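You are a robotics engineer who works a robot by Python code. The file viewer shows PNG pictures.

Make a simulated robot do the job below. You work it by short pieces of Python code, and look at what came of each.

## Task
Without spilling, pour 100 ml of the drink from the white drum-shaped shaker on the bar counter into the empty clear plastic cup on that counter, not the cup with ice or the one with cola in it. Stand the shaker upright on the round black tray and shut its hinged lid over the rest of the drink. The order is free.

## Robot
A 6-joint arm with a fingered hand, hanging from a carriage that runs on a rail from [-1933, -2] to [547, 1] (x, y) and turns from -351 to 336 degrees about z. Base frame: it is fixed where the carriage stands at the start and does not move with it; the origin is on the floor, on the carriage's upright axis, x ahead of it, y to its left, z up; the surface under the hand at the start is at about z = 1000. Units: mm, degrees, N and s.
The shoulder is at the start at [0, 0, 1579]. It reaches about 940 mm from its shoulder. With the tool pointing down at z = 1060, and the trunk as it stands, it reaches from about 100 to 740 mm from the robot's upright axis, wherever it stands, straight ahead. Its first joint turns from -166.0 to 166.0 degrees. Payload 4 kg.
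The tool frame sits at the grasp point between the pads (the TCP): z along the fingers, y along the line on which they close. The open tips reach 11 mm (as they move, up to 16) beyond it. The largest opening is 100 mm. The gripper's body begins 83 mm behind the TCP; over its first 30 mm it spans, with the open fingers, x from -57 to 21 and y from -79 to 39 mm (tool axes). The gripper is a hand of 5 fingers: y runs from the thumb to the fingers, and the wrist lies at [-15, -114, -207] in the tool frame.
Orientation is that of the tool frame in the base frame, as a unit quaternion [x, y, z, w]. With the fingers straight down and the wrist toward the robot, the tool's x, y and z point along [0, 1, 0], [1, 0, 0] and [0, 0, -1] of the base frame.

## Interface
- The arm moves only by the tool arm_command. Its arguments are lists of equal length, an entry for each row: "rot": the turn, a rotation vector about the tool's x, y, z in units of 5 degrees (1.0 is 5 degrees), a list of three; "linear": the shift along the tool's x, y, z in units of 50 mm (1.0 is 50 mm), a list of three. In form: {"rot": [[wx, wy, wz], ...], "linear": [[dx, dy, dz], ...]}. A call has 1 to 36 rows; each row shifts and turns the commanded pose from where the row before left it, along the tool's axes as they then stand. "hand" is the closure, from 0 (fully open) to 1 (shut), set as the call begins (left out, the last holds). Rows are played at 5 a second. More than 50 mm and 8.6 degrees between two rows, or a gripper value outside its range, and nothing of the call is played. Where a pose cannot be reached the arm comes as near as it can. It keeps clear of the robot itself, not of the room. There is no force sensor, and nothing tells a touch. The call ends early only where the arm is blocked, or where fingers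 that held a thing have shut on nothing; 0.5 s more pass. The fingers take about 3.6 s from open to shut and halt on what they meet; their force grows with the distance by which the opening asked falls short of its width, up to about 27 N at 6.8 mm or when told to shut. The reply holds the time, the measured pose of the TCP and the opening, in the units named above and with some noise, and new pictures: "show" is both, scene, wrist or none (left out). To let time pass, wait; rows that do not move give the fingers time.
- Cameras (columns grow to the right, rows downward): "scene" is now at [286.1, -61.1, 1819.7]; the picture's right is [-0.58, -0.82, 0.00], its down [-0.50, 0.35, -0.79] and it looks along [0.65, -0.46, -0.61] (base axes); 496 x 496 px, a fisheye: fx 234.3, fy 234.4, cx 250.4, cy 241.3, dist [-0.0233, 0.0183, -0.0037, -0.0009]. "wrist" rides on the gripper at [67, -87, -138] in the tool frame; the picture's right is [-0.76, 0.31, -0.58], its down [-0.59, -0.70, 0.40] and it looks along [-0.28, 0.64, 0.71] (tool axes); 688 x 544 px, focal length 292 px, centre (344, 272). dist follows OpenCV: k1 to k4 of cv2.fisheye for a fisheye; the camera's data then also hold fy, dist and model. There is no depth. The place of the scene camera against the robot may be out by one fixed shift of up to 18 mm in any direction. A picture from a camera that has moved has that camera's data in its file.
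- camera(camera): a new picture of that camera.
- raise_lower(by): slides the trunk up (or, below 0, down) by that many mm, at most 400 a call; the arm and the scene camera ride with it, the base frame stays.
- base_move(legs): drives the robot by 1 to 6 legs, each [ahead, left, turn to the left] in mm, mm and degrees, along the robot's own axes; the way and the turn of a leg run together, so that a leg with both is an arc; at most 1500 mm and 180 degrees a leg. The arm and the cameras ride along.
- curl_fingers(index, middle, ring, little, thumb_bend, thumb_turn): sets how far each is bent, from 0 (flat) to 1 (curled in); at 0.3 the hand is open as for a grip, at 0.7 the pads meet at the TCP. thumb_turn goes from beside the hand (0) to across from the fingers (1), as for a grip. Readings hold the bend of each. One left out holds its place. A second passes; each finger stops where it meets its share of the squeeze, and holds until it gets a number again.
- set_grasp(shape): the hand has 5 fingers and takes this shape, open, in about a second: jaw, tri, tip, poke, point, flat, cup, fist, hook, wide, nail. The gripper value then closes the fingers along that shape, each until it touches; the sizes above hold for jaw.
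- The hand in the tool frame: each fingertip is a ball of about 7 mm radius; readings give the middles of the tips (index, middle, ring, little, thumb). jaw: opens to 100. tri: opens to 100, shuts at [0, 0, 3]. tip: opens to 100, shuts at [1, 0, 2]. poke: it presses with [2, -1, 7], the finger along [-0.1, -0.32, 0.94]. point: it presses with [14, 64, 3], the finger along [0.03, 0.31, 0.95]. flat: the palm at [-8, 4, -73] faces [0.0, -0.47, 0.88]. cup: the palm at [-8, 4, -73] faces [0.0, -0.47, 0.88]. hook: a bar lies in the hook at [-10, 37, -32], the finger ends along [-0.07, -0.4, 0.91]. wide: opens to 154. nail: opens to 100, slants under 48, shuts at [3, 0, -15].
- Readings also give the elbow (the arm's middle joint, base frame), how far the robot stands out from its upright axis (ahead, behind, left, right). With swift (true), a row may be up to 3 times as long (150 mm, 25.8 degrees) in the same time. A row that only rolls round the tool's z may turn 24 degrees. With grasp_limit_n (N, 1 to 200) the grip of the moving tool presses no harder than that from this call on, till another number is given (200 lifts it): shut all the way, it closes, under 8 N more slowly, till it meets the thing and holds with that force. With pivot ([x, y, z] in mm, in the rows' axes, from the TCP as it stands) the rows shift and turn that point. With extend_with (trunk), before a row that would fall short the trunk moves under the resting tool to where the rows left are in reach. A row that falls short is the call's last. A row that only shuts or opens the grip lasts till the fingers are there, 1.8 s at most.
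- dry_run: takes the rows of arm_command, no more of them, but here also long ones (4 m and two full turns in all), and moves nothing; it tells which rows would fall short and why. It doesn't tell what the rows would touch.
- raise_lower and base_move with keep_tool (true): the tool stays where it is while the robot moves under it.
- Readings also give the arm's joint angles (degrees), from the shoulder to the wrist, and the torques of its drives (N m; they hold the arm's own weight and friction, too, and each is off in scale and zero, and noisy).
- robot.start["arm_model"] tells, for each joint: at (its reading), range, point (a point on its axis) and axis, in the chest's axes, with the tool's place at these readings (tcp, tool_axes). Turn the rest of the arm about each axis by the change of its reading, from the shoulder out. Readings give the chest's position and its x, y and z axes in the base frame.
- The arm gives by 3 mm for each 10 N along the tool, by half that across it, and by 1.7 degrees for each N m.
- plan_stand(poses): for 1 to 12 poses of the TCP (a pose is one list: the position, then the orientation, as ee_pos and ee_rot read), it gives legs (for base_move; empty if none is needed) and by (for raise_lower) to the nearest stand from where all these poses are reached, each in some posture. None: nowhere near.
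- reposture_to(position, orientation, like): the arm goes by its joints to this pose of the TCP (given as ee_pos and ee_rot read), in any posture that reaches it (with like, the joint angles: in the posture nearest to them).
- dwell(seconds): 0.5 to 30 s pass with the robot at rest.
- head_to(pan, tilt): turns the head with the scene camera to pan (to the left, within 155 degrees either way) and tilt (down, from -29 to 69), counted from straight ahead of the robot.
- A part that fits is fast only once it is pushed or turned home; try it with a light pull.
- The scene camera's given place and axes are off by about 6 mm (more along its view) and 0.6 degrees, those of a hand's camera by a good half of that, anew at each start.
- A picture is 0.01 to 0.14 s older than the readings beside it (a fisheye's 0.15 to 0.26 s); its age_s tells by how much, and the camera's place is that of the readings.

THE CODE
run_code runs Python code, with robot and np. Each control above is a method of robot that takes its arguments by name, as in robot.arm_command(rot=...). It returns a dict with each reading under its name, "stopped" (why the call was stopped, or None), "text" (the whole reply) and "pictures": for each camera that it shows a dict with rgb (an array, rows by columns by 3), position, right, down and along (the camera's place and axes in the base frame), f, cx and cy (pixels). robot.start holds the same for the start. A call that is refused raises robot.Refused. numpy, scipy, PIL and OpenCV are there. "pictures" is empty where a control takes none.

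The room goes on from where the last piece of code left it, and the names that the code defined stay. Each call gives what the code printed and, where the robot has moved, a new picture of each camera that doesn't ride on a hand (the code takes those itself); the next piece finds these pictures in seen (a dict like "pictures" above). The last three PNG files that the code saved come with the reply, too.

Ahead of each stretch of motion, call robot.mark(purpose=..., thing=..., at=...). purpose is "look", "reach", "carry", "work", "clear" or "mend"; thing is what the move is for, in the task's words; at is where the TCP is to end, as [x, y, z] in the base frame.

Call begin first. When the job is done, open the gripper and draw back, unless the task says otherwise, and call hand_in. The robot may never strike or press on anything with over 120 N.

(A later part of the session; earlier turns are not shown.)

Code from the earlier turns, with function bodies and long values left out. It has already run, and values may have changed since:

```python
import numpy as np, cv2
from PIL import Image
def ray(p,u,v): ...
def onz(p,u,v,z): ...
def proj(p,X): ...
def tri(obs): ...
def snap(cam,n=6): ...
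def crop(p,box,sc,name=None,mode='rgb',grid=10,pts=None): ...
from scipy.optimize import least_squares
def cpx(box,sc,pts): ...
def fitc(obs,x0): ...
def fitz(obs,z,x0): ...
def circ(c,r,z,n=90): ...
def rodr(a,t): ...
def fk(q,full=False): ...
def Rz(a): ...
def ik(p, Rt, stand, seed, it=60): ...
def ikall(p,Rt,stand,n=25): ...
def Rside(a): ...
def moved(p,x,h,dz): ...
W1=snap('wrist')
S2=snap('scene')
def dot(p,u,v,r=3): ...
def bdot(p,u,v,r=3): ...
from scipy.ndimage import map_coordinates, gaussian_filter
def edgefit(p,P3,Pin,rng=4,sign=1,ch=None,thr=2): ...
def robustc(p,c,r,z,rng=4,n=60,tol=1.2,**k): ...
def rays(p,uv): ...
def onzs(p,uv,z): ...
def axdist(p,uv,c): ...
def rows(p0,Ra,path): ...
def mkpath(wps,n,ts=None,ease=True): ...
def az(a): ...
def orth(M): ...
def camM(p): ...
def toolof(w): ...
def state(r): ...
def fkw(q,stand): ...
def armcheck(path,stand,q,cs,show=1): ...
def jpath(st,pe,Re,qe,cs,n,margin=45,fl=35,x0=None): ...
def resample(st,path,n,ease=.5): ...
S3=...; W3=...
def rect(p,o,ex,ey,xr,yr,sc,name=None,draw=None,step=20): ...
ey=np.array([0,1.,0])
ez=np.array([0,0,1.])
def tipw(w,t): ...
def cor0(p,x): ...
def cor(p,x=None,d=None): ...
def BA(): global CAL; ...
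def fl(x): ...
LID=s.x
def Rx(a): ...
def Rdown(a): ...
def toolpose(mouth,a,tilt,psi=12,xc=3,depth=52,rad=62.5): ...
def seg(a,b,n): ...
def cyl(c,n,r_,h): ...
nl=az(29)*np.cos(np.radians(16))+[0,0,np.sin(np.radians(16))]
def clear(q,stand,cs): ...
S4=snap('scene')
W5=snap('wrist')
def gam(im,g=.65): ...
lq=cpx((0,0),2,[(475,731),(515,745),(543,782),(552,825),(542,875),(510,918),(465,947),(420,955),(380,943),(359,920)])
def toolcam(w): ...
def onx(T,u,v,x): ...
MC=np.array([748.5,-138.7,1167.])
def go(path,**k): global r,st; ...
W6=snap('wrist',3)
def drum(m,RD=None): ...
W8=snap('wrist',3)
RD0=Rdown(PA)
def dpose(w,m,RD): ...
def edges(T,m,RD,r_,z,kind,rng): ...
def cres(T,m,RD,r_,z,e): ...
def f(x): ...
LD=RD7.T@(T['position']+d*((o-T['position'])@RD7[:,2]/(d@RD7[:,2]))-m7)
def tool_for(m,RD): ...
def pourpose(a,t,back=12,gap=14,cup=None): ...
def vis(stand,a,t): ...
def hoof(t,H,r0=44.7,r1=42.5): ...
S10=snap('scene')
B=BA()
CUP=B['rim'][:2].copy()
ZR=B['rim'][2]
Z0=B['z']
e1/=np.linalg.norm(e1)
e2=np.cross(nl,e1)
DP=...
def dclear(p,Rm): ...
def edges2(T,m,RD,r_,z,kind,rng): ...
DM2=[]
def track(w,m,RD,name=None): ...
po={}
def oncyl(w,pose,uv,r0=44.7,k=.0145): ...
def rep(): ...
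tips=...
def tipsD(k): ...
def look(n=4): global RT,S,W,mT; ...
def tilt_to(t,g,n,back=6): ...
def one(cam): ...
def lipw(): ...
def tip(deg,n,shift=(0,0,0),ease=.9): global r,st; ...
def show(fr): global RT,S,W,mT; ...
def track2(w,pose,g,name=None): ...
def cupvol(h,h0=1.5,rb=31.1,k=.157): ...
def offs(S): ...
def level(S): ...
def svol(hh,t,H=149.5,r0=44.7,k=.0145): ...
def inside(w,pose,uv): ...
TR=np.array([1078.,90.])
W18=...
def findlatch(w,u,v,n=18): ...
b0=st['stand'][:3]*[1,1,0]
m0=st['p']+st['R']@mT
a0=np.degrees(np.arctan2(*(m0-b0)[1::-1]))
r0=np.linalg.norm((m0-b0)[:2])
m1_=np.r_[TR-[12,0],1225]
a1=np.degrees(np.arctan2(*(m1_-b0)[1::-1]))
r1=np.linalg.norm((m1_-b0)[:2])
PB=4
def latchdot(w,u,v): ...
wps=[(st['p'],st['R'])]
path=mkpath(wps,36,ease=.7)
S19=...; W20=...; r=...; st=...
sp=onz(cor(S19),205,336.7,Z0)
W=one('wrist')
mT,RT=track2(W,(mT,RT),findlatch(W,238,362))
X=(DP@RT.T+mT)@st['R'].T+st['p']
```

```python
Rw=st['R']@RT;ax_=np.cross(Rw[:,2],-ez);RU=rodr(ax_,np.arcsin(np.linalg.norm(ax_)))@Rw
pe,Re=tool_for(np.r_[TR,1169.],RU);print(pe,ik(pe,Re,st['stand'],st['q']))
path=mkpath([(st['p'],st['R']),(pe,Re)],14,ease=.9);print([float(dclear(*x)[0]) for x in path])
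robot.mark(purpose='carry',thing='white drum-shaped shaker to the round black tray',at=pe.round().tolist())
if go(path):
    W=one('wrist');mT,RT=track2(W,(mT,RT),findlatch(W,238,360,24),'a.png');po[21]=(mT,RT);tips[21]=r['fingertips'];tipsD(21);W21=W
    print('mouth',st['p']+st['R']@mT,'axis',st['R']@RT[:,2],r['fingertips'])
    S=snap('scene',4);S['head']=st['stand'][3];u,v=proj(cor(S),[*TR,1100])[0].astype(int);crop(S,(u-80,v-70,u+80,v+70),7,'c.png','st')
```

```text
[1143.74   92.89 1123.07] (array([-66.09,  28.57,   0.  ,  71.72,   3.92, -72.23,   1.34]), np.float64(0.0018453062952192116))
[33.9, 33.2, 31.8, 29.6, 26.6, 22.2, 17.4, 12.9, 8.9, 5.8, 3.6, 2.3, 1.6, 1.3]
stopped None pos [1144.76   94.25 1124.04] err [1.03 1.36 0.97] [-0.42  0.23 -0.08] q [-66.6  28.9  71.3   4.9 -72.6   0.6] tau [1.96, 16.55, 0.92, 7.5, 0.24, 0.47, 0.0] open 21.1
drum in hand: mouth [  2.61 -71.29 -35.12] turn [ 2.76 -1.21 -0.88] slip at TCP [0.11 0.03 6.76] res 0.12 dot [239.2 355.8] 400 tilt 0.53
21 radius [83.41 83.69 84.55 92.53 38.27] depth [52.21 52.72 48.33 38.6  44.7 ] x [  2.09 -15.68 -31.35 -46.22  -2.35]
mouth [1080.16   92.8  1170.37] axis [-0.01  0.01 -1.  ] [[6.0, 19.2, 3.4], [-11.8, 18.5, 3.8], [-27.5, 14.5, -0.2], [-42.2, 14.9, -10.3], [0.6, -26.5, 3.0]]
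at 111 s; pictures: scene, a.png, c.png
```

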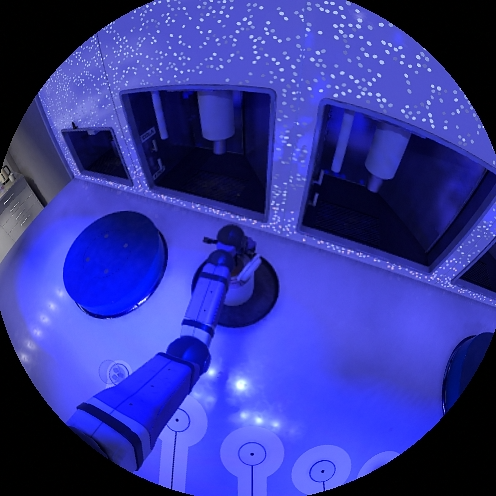

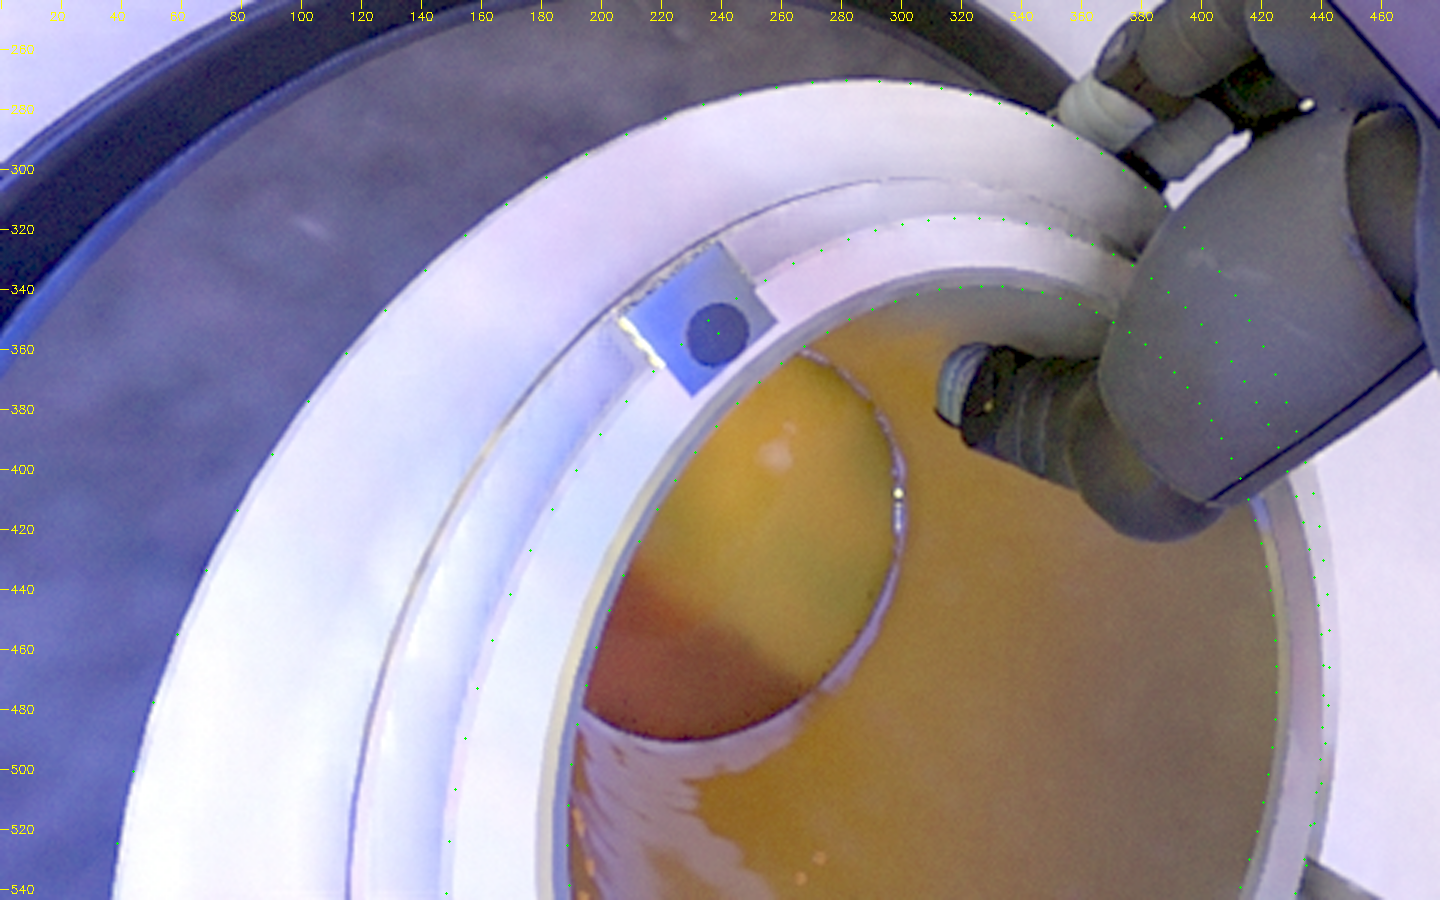

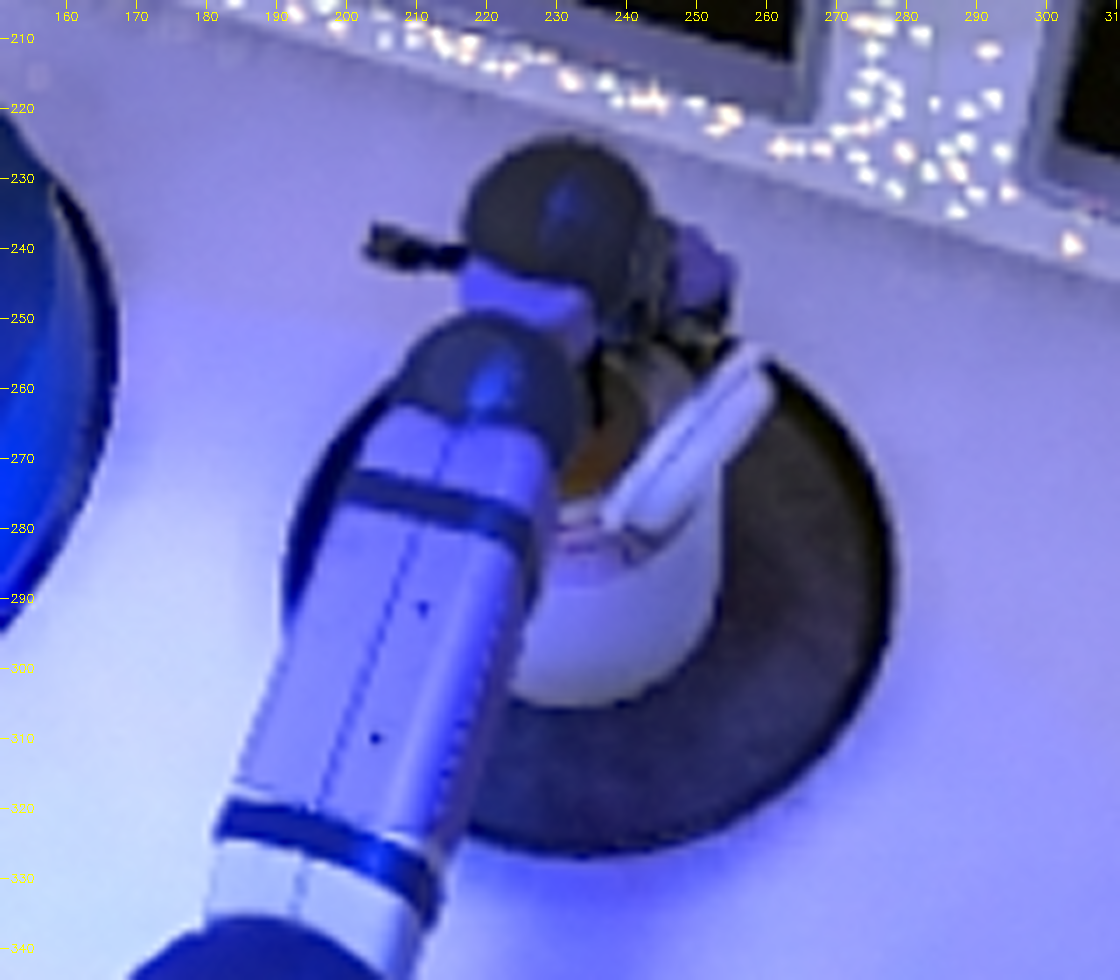

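```python
pu=st['p']+[-3,0,78];Ru=st['R']@Rx(-10)
robot.mark(purpose='clear',thing='white drum-shaped shaker',at=pu.round().tolist())
r=robot.arm_command(rot=[[0,0,0]],linear=[[0,0,0]],hand=0.56);st=state(r);print(r['opening'],r['joint torques'],st['p'])
W22=snap('wrist',3);po[22]=mT,RT=track2(W22,(mT,RT),findlatch(W22,239,356,20));M2=st['p']+st['R']@mT;RW2=st['R']@RT;LA=np.degrees(np.arctan2(*(RW2@LD)[1::-1]));print('mouth',M2,'latch az',LA)
if r['opening']>60: go(mkpath([(st['p'],st['R']),(pu,Ru)],7))
W23=snap('wrist',3)
Image.fromarray(gam(np.hstack([crop(x,(180,340,320,510),5,None,'st') for x in (W6,W22)]))).save('b.png')
Image.fromarray(gam(crop(W23,(0,0,688,544),2,None,'st',grid=50,pts=proj(cor(W23),(np.vstack([circ((0,0),45,0),DP[-48:]]))@RW2.T+M2)))).save('a.png')
dome=cpx((0,0),2,[(50,445),(80,360),(150,313),(230,303),(330,330),(405,395),(432,480),(400,560),(330,603),(240,612),(140,580),(75,520)])
q=cor(W3);d=rays(q,dome)
for k in (10,15,20,25,30):
    o=LID[:3]-k*nl;X=q['position']+d*((o-q['position'])@nl/(d@nl))[:,None];Y=np.c_[(X-o)@e1,(X-o)@e2];s=least_squares(lambda x:np.linalg.norm(Y-x[:2],axis=1)-x[2],[0,0,45]);print(k,s.x)
```

```text
66.7 [0.81, 14.57, 0.39, 6.85, -0.05, 0.59, 0.04] [1144.42   92.59 1122.49]
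drum in hand: mouth [  3.02 -70.85 -37.15] turn [ 3.   -1.35 -0.89] slip at TCP [0.42 0.29 5.01] res 0.12 dot [240.6 352.6] 400 tilt 0.36
mouth [1080.07   91.56 1170.1 ] latch az 74.36236347177818
stopped None pos [1142.06   94.42 1204.8 ] err [0.29 0.17 2.76] [-0.18 -0.26  0.11] q [-68.2  24.8  89.4  12.6 -76.5  -6. ] tau [1.47, 14.31, 0.84, 6.11, -0.24, 0.69, 0.12] open 67.5
10 [-2.21 -1.34 43.39]
15 [-3.54 -1.26 42.29]
20 [-4.87 -1.17 41.19]
25 [-6.2  -1.09 40.09]
30 [-7.53 -1.   38.98]
at 115 s; pictures: scene, b.png, a.png
```

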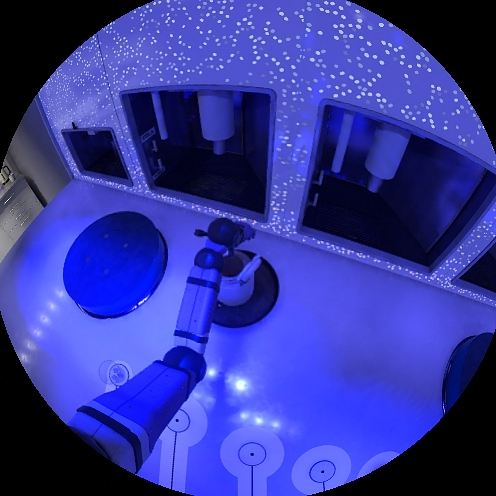

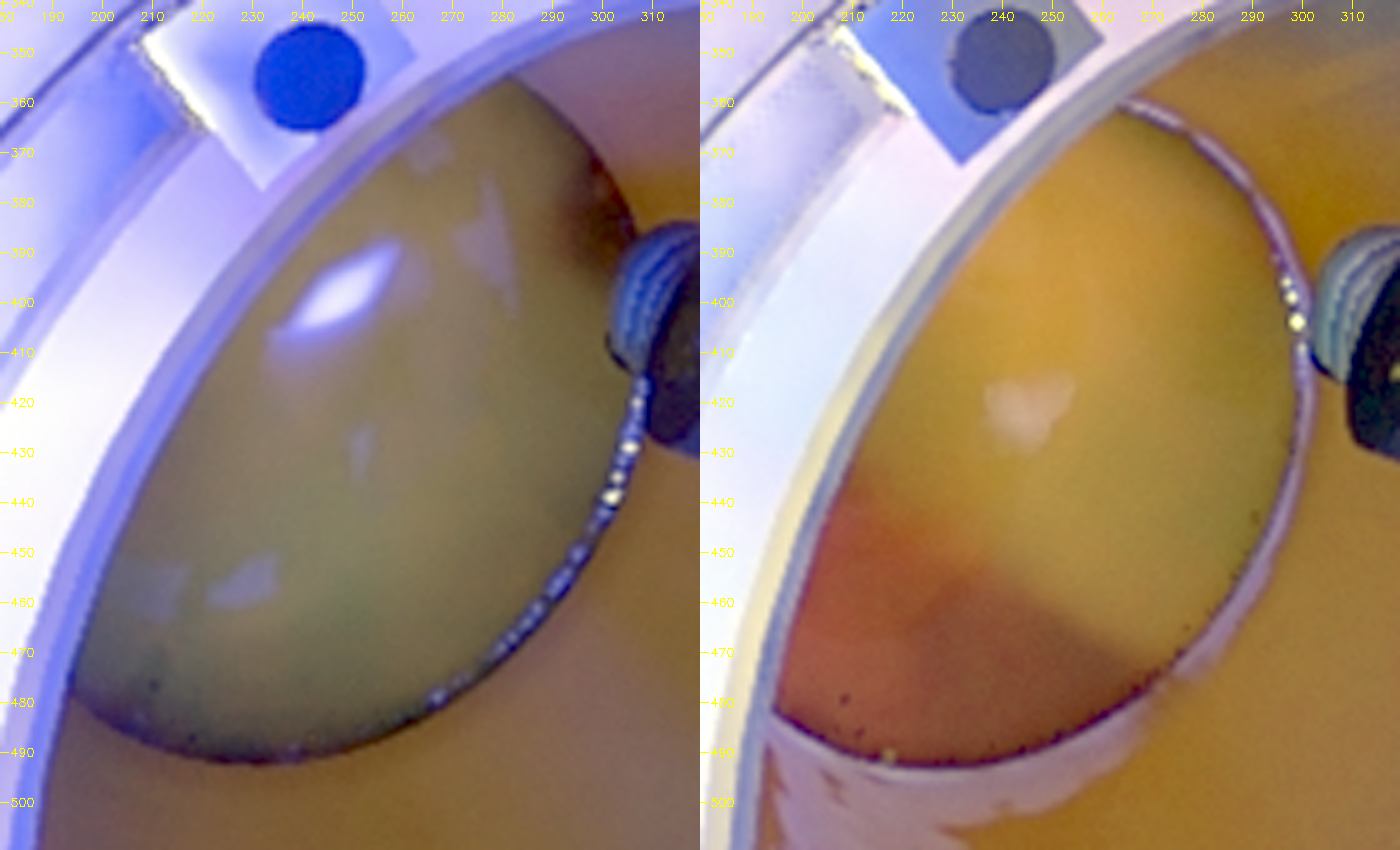

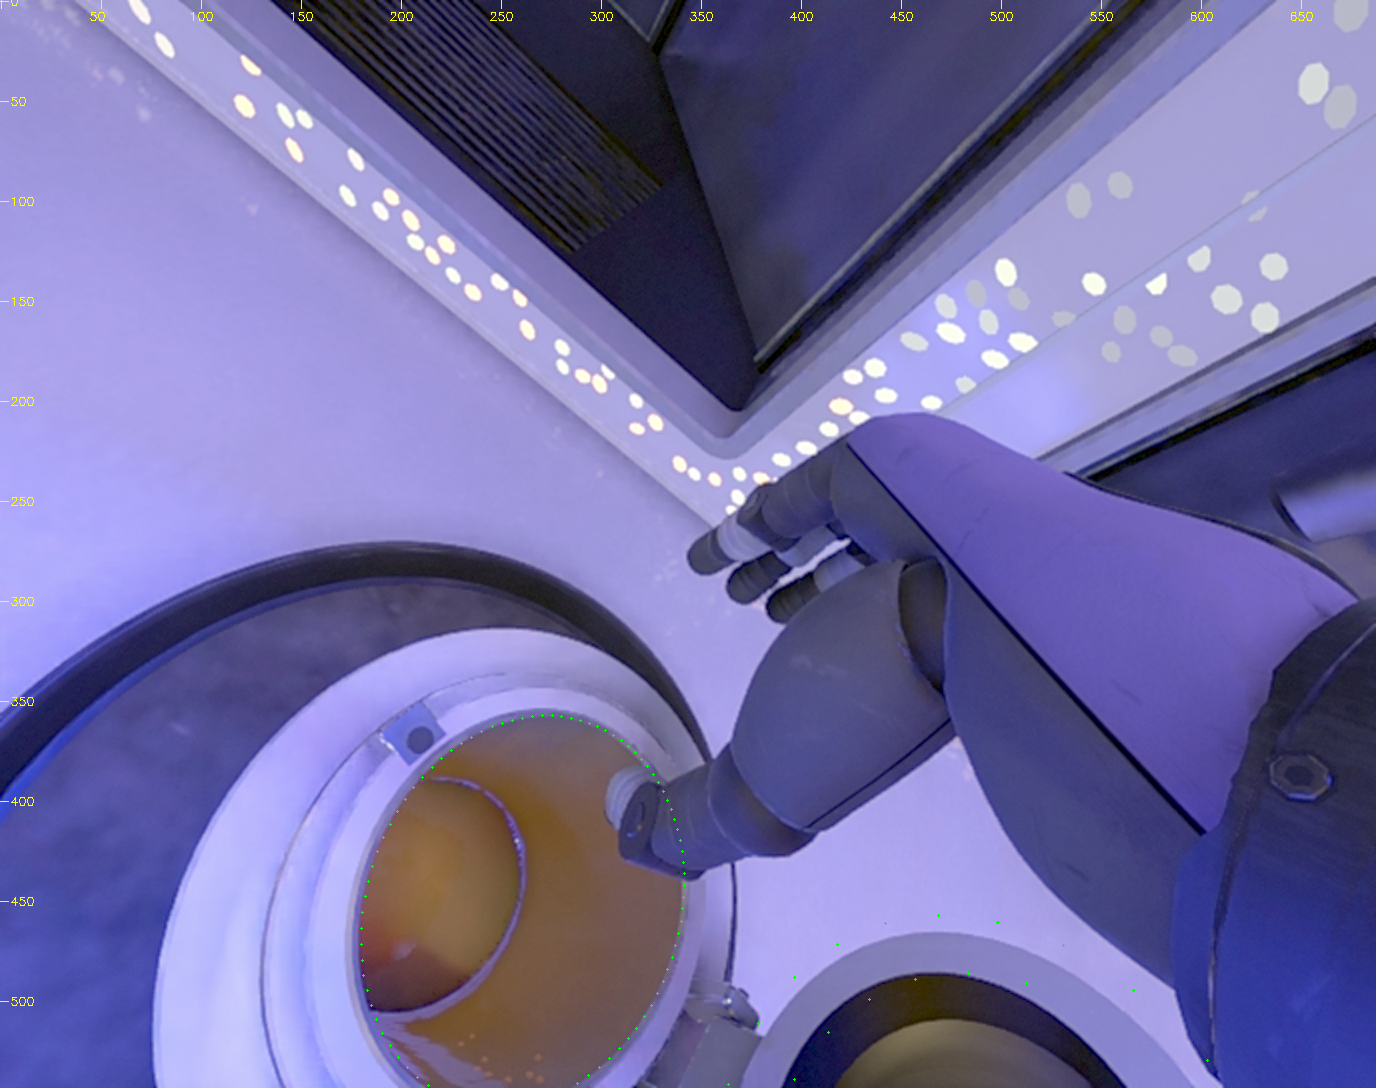

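```python
def upfit(w,m,RW):
    T=toolcam(w)
    for rng in (5,3):
        mt,rt=dpose(w,m,RW);E=[edges2(T,mt,rt,*c,rng) for c in DM2]
        f=lambda x:np.concatenate([cres(T,*dpose(w,m+x,RW),c[0],c[1],e) for c,e in zip(DM2,E) if len(e)])
        m=m+least_squares(f,np.zeros(3),loss='cauchy',f_scale=.25).x
    return m
RWu=Rdown(LA-70.3)
ma=upfit(W6,MC-[.7,.5,1],RD0);mb=upfit(W22,M2,RWu);mc=upfit(W23,M2,RWu);md=upfit(W5,MC-[1.5,.4,2],RD0);print(ma,mb,mc,md)
A6=cpx((180,340),5,[(560,107),(610,172),(636,470),(580,560),(500,655),(400,727),(260,766),(160,748),(90,705)])
A22=cpx((180,340),5,[(470,118),(550,188),(605,300),(604,450),(550,580),(480,668),(380,735),(250,769),(160,757),(90,722)])
d6=oncyl(W6,dpose(W6,ma,RD0),A6)[0][:,2];d22=oncyl(W22,dpose(W22,mb,RWu),A22)[0][:,2];print(d6,d22)
d5=oncyl(W5,dpose(W5,md,RD0),lq)[0][:,2];d23=oncyl(W23,dpose(W23,mc,RWu),cpx((0,0),2,[(470,783),(510,815),(525,870),(510,930),(470,985),(400,1012)]))[0][:,2];print(d5,d23)
print('poured',np.pi*42.9**2*(np.median(d22)-np.median(d6))/1000,np.pi*42.9**2*(np.median(d23)-np.median(d5))/1000)
M2=mb;u_=az(LA);HG=M2-64*u_+[0,0,11]
def lidobs(a):
    a=np.radians(a);d=u_*np.cos(a)+ez*np.sin(a);n=-u_*np.sin(a)+ez*np.cos(a);return cyl(HG+62*d+4*n,n,56,30)
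OB2=[cyl(M2-[0,0,92],ez,82,150),cyl(M2-[0,0,10],ez,60,20),lidobs(106)]
def hp(rad,z,pitch,fw=0):
    p=M2*[1,1,0]+u_*rad+az(LA-90)*fw+[0,0,z];a=np.degrees(np.arctan2(*(p-st['stand'][:3])[1::-1]));return p,Rdown(a-3)@Rx(-pitch)
wps=[(st['p'],st['R']),hp(5,1275,14,40),hp(-30,1328,26,18),hp(-85,1338,28,8),hp(-135,1318,26,4),hp(-146,1266,20,4)]
pathA=mkpath(wps,18,ease=.7);qA=armcheck(pathA,st['stand'],st['q'],OB2)
arc=[hp(-64+rr*np.cos(np.radians(a)),HG[2]+rr*np.sin(np.radians(a)),pt_,4) for a,rr,pt_ in [(115,97,20),(95,92,19),(75,91,17),(55,91,14),(38,90,11),(25,90,8)]]
pathB=mkpath([wps[-1]]+arc,20,ease=.7);armcheck(pathB,st['stand'],qA,OB2[:2]+[lidobs(0)],show=2)
```

```text
[ 747.72 -139.28 1166.73] [1080.08   91.66 1169.97] [1079.3    92.16 1170.06] [ 746.87 -139.05 1164.79]
[113.34 117.81 118.58 122.34 122.04 120.07 116.74 114.85 113.02] [126.56 132.9  133.05 133.92 134.8  134.5  135.02 133.79 132.09 128.71]
[109.8  116.39 120.6  118.55 115.63 116.68 115.81 113.09 107.94 109.8 ] [129.97 132.58 133.27 133.57 128.05 125.89]
poured 90.24001720416258 89.9305660817371
0 [1141.   94. 1210.] [-68.  24.  91.  15. -77.  -8.] err 0.0 floor 197 obj 27
1 [1139.   94. 1216.] [-69.  24.  92.  15. -77.  -9.] err 0.0 floor 202 obj 29
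2 [1137.   94. 1225.] [-69.  23.  95.  16. -76. -10.] err 0.0 floor 209 obj 32
3 [1134.   92. 1236.] [-69.  22.  98.  16. -76. -11.] err 0.0 floor 218 obj 36
4 [1129.   90. 1251.] [-69.  20. 102.  16. -76. -11.] err 0.0 floor 230 obj 38
5 [1122.   87. 1269.] [-68.  18. 106.  14. -75. -10.] err 0.0 floor 236 obj 36
6 [1114.   82. 1290.] [-68.  16. 112.  16. -73. -12.] err 0.0 floor 230 obj 34
7 [1102.   72. 1313.] [-68.  14. 117.  17. -72. -13.] err 0.0 floor 225 obj 29
8 [1089.   57. 1328.] [-66.  10. 122.  12. -69.  -9.] err 0.0 floor 217 obj 24
9 [1075.   32. 1336.] [-64.   8. 126.  16. -69. -12.] err 0.0 floor 214 obj 9
10 [1063.    4. 1338.] [-61.   6. 128.  14. -69. -11.] err 0.0 floor 211 obj 17
11 [1053.  -23. 1330.] [-57.   4. 129.  10. -70.  -8.] err 0.0 floor 209 obj 17
12 [1048.  -39. 1318.] [-56.   3. 129.  13. -69. -10.] err 0.0 floor 208 obj 16
13 [1046.  -45. 1306.] [-55.   3. 128.  11. -70.  -8.] err 0.0 floor 208 obj 19
14 [1045.  -48. 1293.] [-54.   3. 126.  10. -69.  -7.] err 0.0 floor 207 obj 17
15 [1045.  -49. 1282.] [-54.   2. 125.  10. -69.  -7.] err 0.0 floor 207 obj 8
16 [1045.  -50. 1273.] [-54.   2. 124.  10. -69.  -7.] err 0.0 floor 207 obj 7
17 [1045.  -50. 1266.] [-54.   2. 123.  10. -68.  -7.] err 0.0 floor 207 obj 9
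0 [1045.  -47. 1266.] [-54.   2. 123.  10. -68.  -7.] err 0.0 floor 207 obj 91
2 [1048.  -39. 1267.] [-55.   2. 123.  10. -68.  -7.] err 0.0 floor 207 obj 84
4 [1052.  -25. 1268.] [-57.   3. 123.  10. -69.  -7.] err 0.0 floor 208 obj 74
6 [1058.   -3. 1270.] [-59.   4. 122.  10. -69.  -7.] err 0.0 floor 209 obj 61
8 [1066.   25. 1273.] [-62.   6. 121.  12. -71.  -8.] err 0.0 floor 211 obj 52
10 [1074.   55. 1268.] [-66.   9. 118.  13. -73.  -9.] err 0.0 floor 215 obj 41
12 [1081.   80. 1255.] [-68.  11. 114.  12. -74.  -9.] err 0.0 floor 219 obj 29
14 [1085.   95. 1239.] [-69.  12. 110.  12. -74.  -8.] err 0.0 floor 216 obj 16
16 [1087.  103. 1228.] [-70.  13. 108.  11. -74.  -8.] err 0.0 floor 207 obj 7
18 [1088.  106. 1221.] [-70.  13. 106.  10. -74.  -7.] err 0.0 floor 201 obj 1
19 [1089.  108. 1219.] [-70.  14. 106.  10. -74.  -7.] err 0.0 floor 199 obj -1
at 115 s; pictures: none, as the robot has not moved
```

```python
def ff(x): return np.r_[oncyl(W6,dpose(W6,ma,RD0),A6,x[2],0)[0][:,2]-x[0],oncyl(W22,dpose(W22,mb,RWu),A22,x[2],0)[0][:,2]-x[1]]
s=least_squares(ff,[118,134,44]);print(s.x,s.fun,'poured',np.pi*s.x[2]**2*(s.x[1]-s.x[0])/1000)
wps=[(st['p'],st['R']),hp(5,1275,14,40),hp(-28,1332,26,18),hp(-85,1346,28,8),hp(-140,1324,26,4),hp(-153,1268,20,4)]
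pathA=mkpath(wps,18,ease=.7)
robot.mark(purpose='reach',thing="the shaker's hinged lid",at=wps[-1][0].round().tolist())
if go(pathA,hand=0.93):
    W24=one('wrist');Image.fromarray(gam(crop(W24,(0,0,688,544),2,None,'st',grid=50))).save('a.png')
    pathB=mkpath([(st['p'],st['R'])]+arc,22,ease=.6)
    robot.mark(purpose='work',thing="shut the shaker's hinged lid",at=arc[-1][0].round().tolist())
    go(pathB);print(r['fingertips'])
    W25=snap('wrist',3);Image.fromarray(gam(crop(W25,(0,0,688,544),2,None,'st',grid=50,pts=proj(cor(W25),drum(M2,RWu))))).save('b.png')
    S=snap('scene',4);S['head']=st['stand'][3];u,v=proj(cor(S),[*TR,1100])[0].astype(int);crop(S,(u-80,v-70,u+80,v+70),7,'c.png','st')
```

```text
[123.07 139.61  44.61] [-2.01  0.29 -1.17  2.69  2.55  0.96 -1.33 -1.5  -0.49 -2.01  0.16 -1.6  -1.44 -0.59 -0.62  0.63  1.09  1.78  2.6 ] poured 103.45417420854987
stopped None pos [1043.05  -54.48 1267.73] err [ 0.37  2.28 -0.27] [0.17 0.14 0.04] q [-54.1   2.  123.6  11.3 -68.3  -7.9] tau [0.87, 7.71, 0.71, 6.45, -0.15, 0.95, -0.08] open 11.0
stopped None pos [1090.17  107.08 1217.46] err [ 1.51 -0.42 -1.55] [-0.16  0.05 -0.16] q [-69.9  13.6 105.7   9.5 -74.4  -6.5] tau [0.83, 10.7, 1.0, 7.26, -0.17, 0.74, 0.04] open 11.0
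[[6.4, 12.5, 2.7], [-10.7, 11.4, 3.2], [-27.4, 12.9, 0.9], [-42.5, 14.2, -10.4], [-0.9, -13.4, 2.3]]
at 124 s; pictures: scene, a.png, b.png, c.png
```

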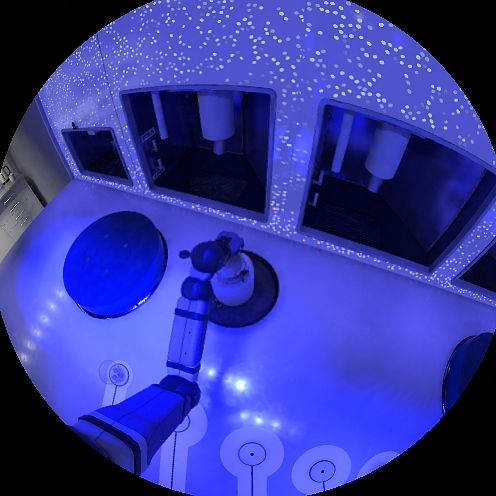

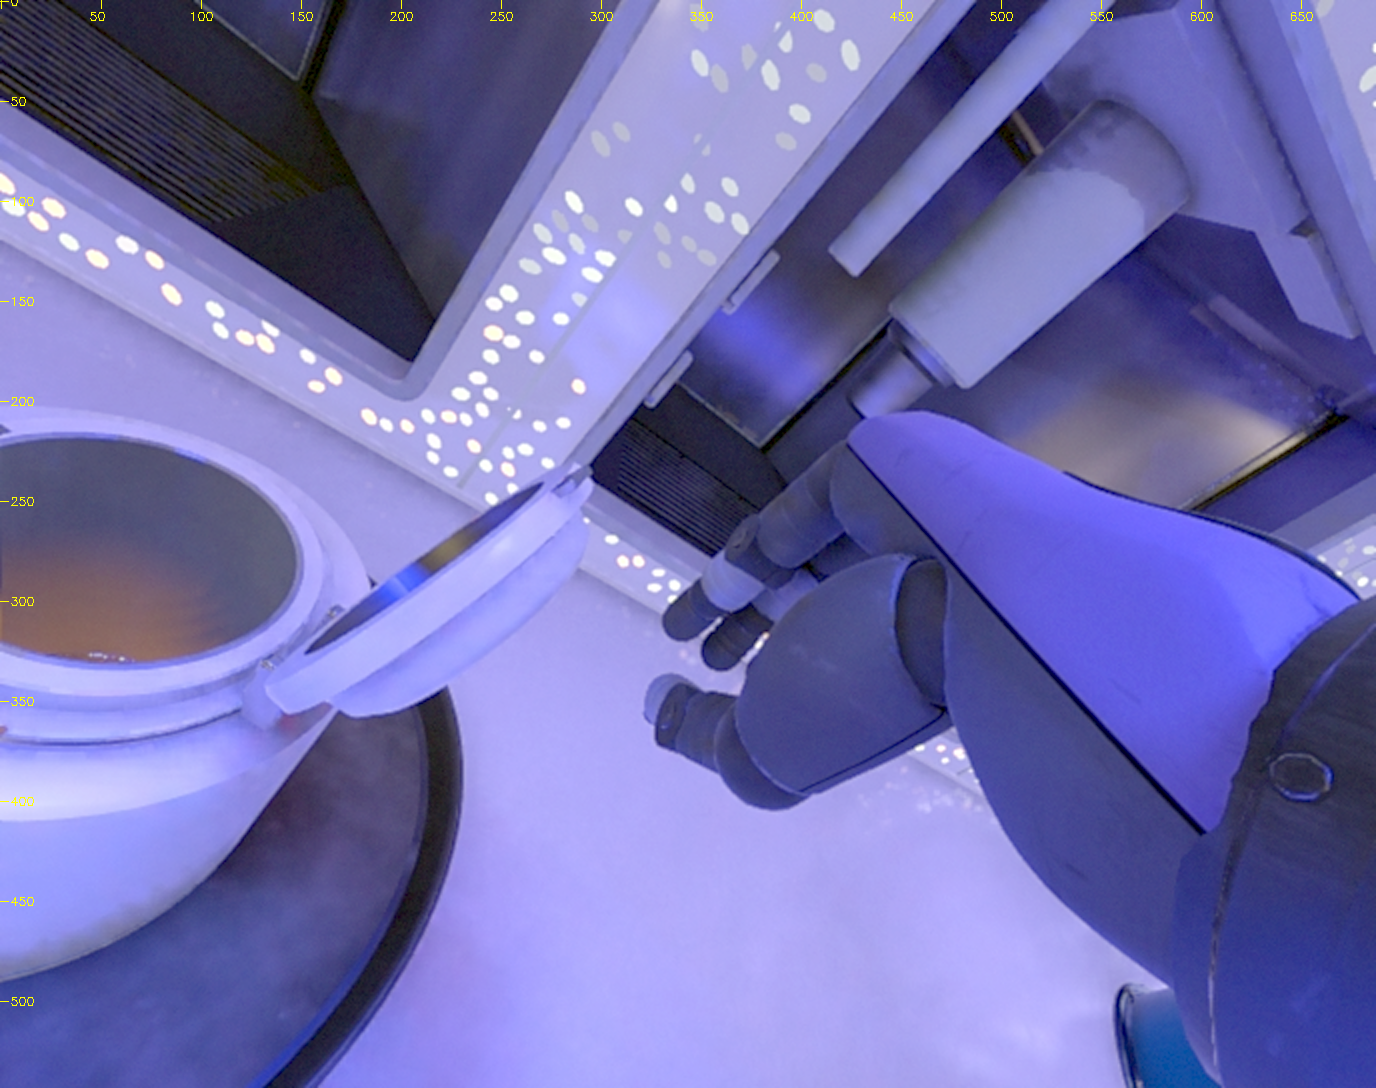

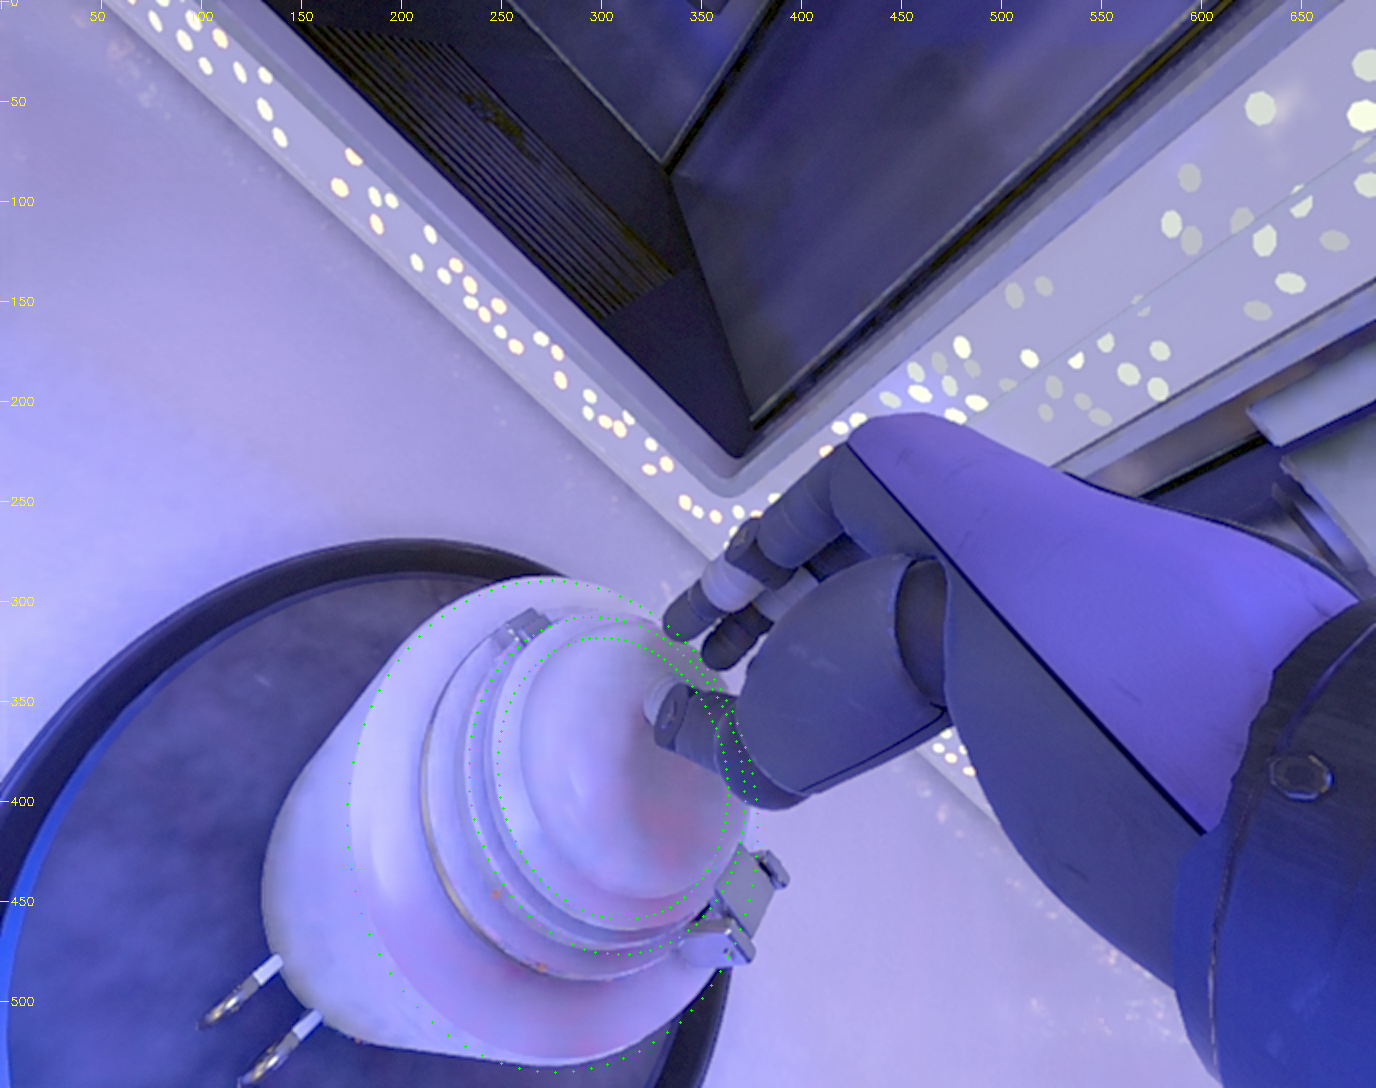

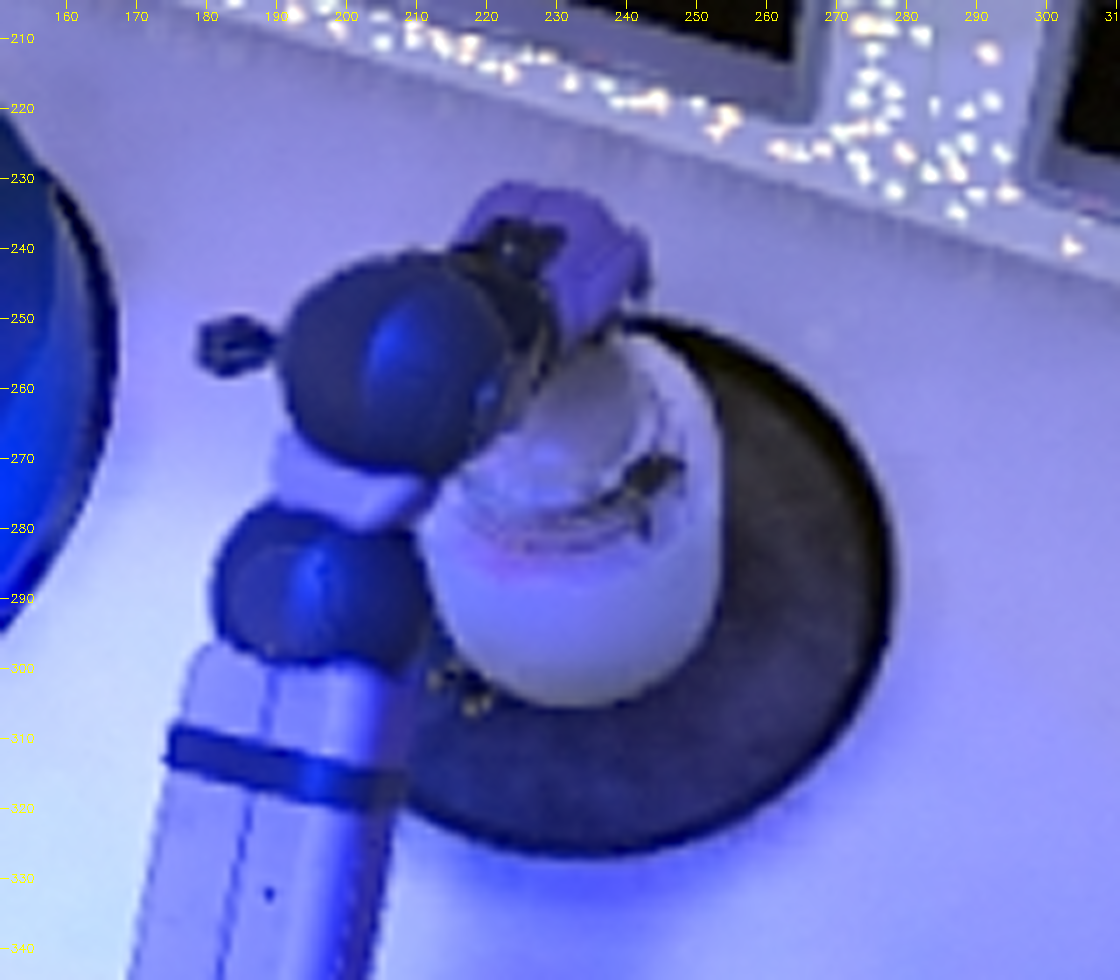

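```python
pp=st['p']+4*u_;pp[2]=1195
robot.mark(purpose='work',thing="shut the shaker's hinged lid",at=pp.round().tolist())
go(mkpath([(st['p'],st['R']),(pp,st['R'])],8,ease=.8));print(r['fingertips'])
W26=snap('wrist',4)
P=np.vstack([circ(M2[:2],54,M2[2],40),circ(M2[:2],80.5,M2[2]-23,40)])
Image.fromarray(np.hstack([crop(x,(190,265,420,510),3.4,None,'st',grid=20,pts=proj(cor(x),P)) for x in (W25,W26)])).save('a.png')
```

```text
stopped None pos [1091.42  110.28 1208.33] err [ 0.17 -0.66 13.33] [ 0.47 -0.25 -0.02] q [-70.   13.2 104.3   8.3 -72.3  -5. ] tau [-0.02, 3.05, 0.46, -3.02, -0.15, -1.03, -0.13] open 11.0
[[6.4, 12.5, 2.7], [-10.7, 11.4, 3.2], [-27.4, 12.9, 0.9], [-42.5, 14.2, -10.4], [-0.4, -9.4, 1.6]]
at 126 s; pictures: scene, a.png
```

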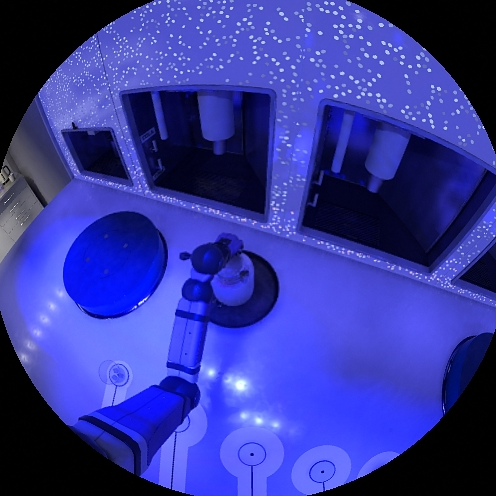

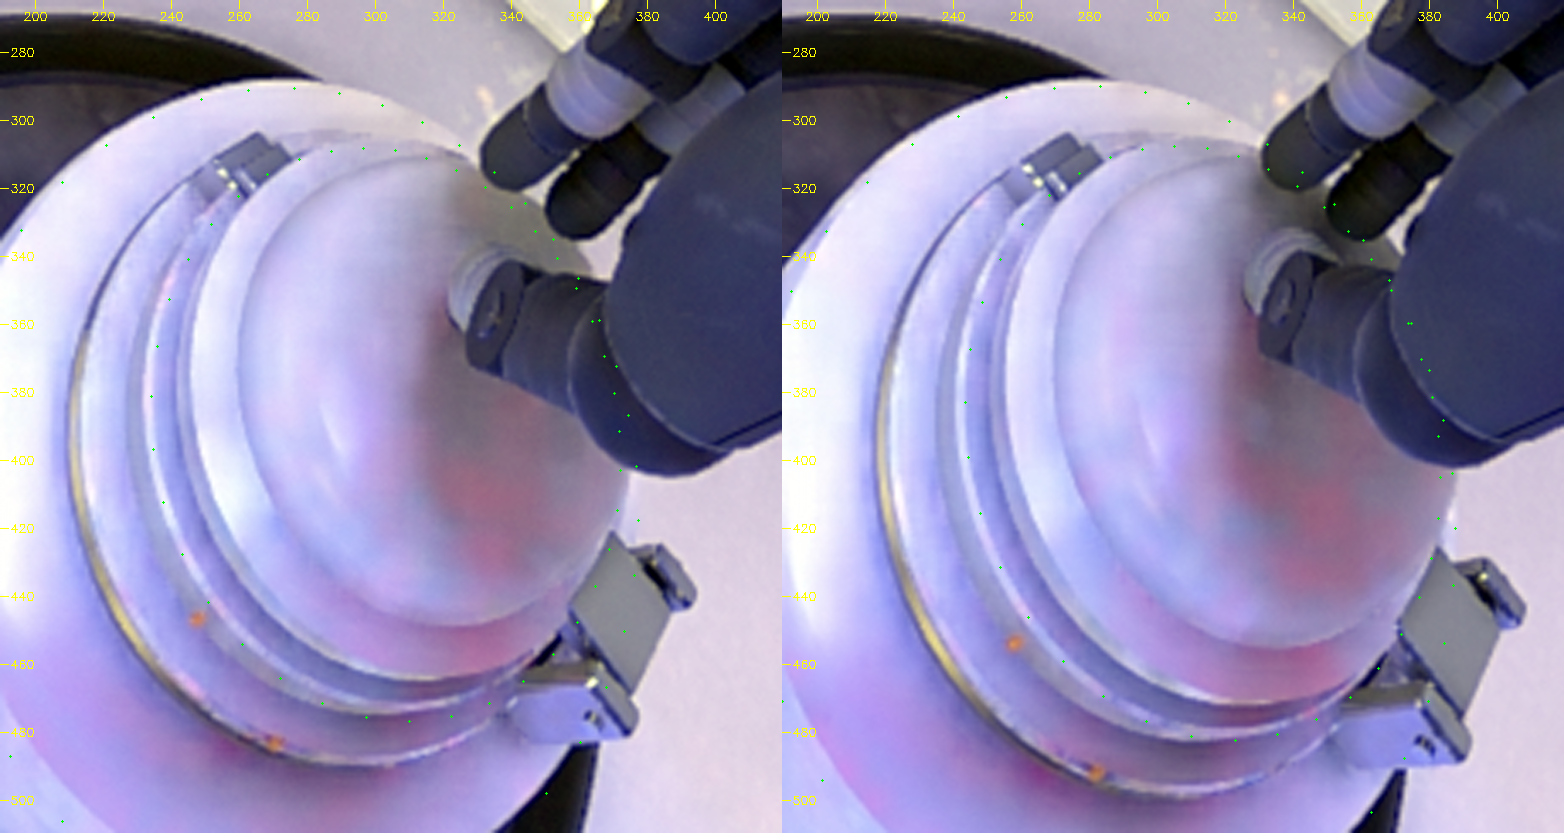

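```python
pb=st['p']+[-105,-30,95];Rb_=st['R']@Rx(-18)
robot.mark(purpose='clear',thing='white drum-shaped shaker',at=pb.round().tolist())
p1=st['p']+[0,0,22]
go([(p1,st['R'])]+mkpath([(p1,st['R']),(st['p']+[-5,0,55],st['R']@Rx(-5)),(pb,Rb_)],10,ease=.3),hand=0.3)
W27=snap('wrist',4);S=snap('scene',6);S['head']=st['stand'][3]
crop(S,(0,0,496,496),2.5,'a.png',grid=0)
u,v=proj(cor(W27),M2)[0].astype(int);print(u,v)
crop(W27,(max(u-120,0),max(v-90,0),u+100,v+110),5,'b.png','st',grid=0,pts=proj(cor(W27),P))
ice0=onz(cor(S3),*proj(cor(S3),[545,339,Z0])[0],Z0)
Image.fromarray(np.vstack([np.hstack([rect(cor(p),np.array([545,339,1077.]),np.array([1.,0,0]),ey,(-80,80),(-80,80),3) for p in (S4,S)]),np.hstack([rect(cor(p),np.array([1085,92,1020.]),np.array([1.,0,0]),ey,(-240,240),(-240,240),1,step=60) for p in (S4,S)])])).save('c.png')
```

```text
stopped None pos [ 985.1    78.53 1290.31] err [ -1.31  -1.75 -13.02] [-0.54  0.23  0.19] q [-66.7  -8.  135.3   0.7 -64.6  -0.4] tau [0.27, 4.87, 1.23, 6.36, -0.02, 0.84, 0.06] open 108.7
271 339
at 129 s; pictures: scene, a.png, b.png, c.png
```

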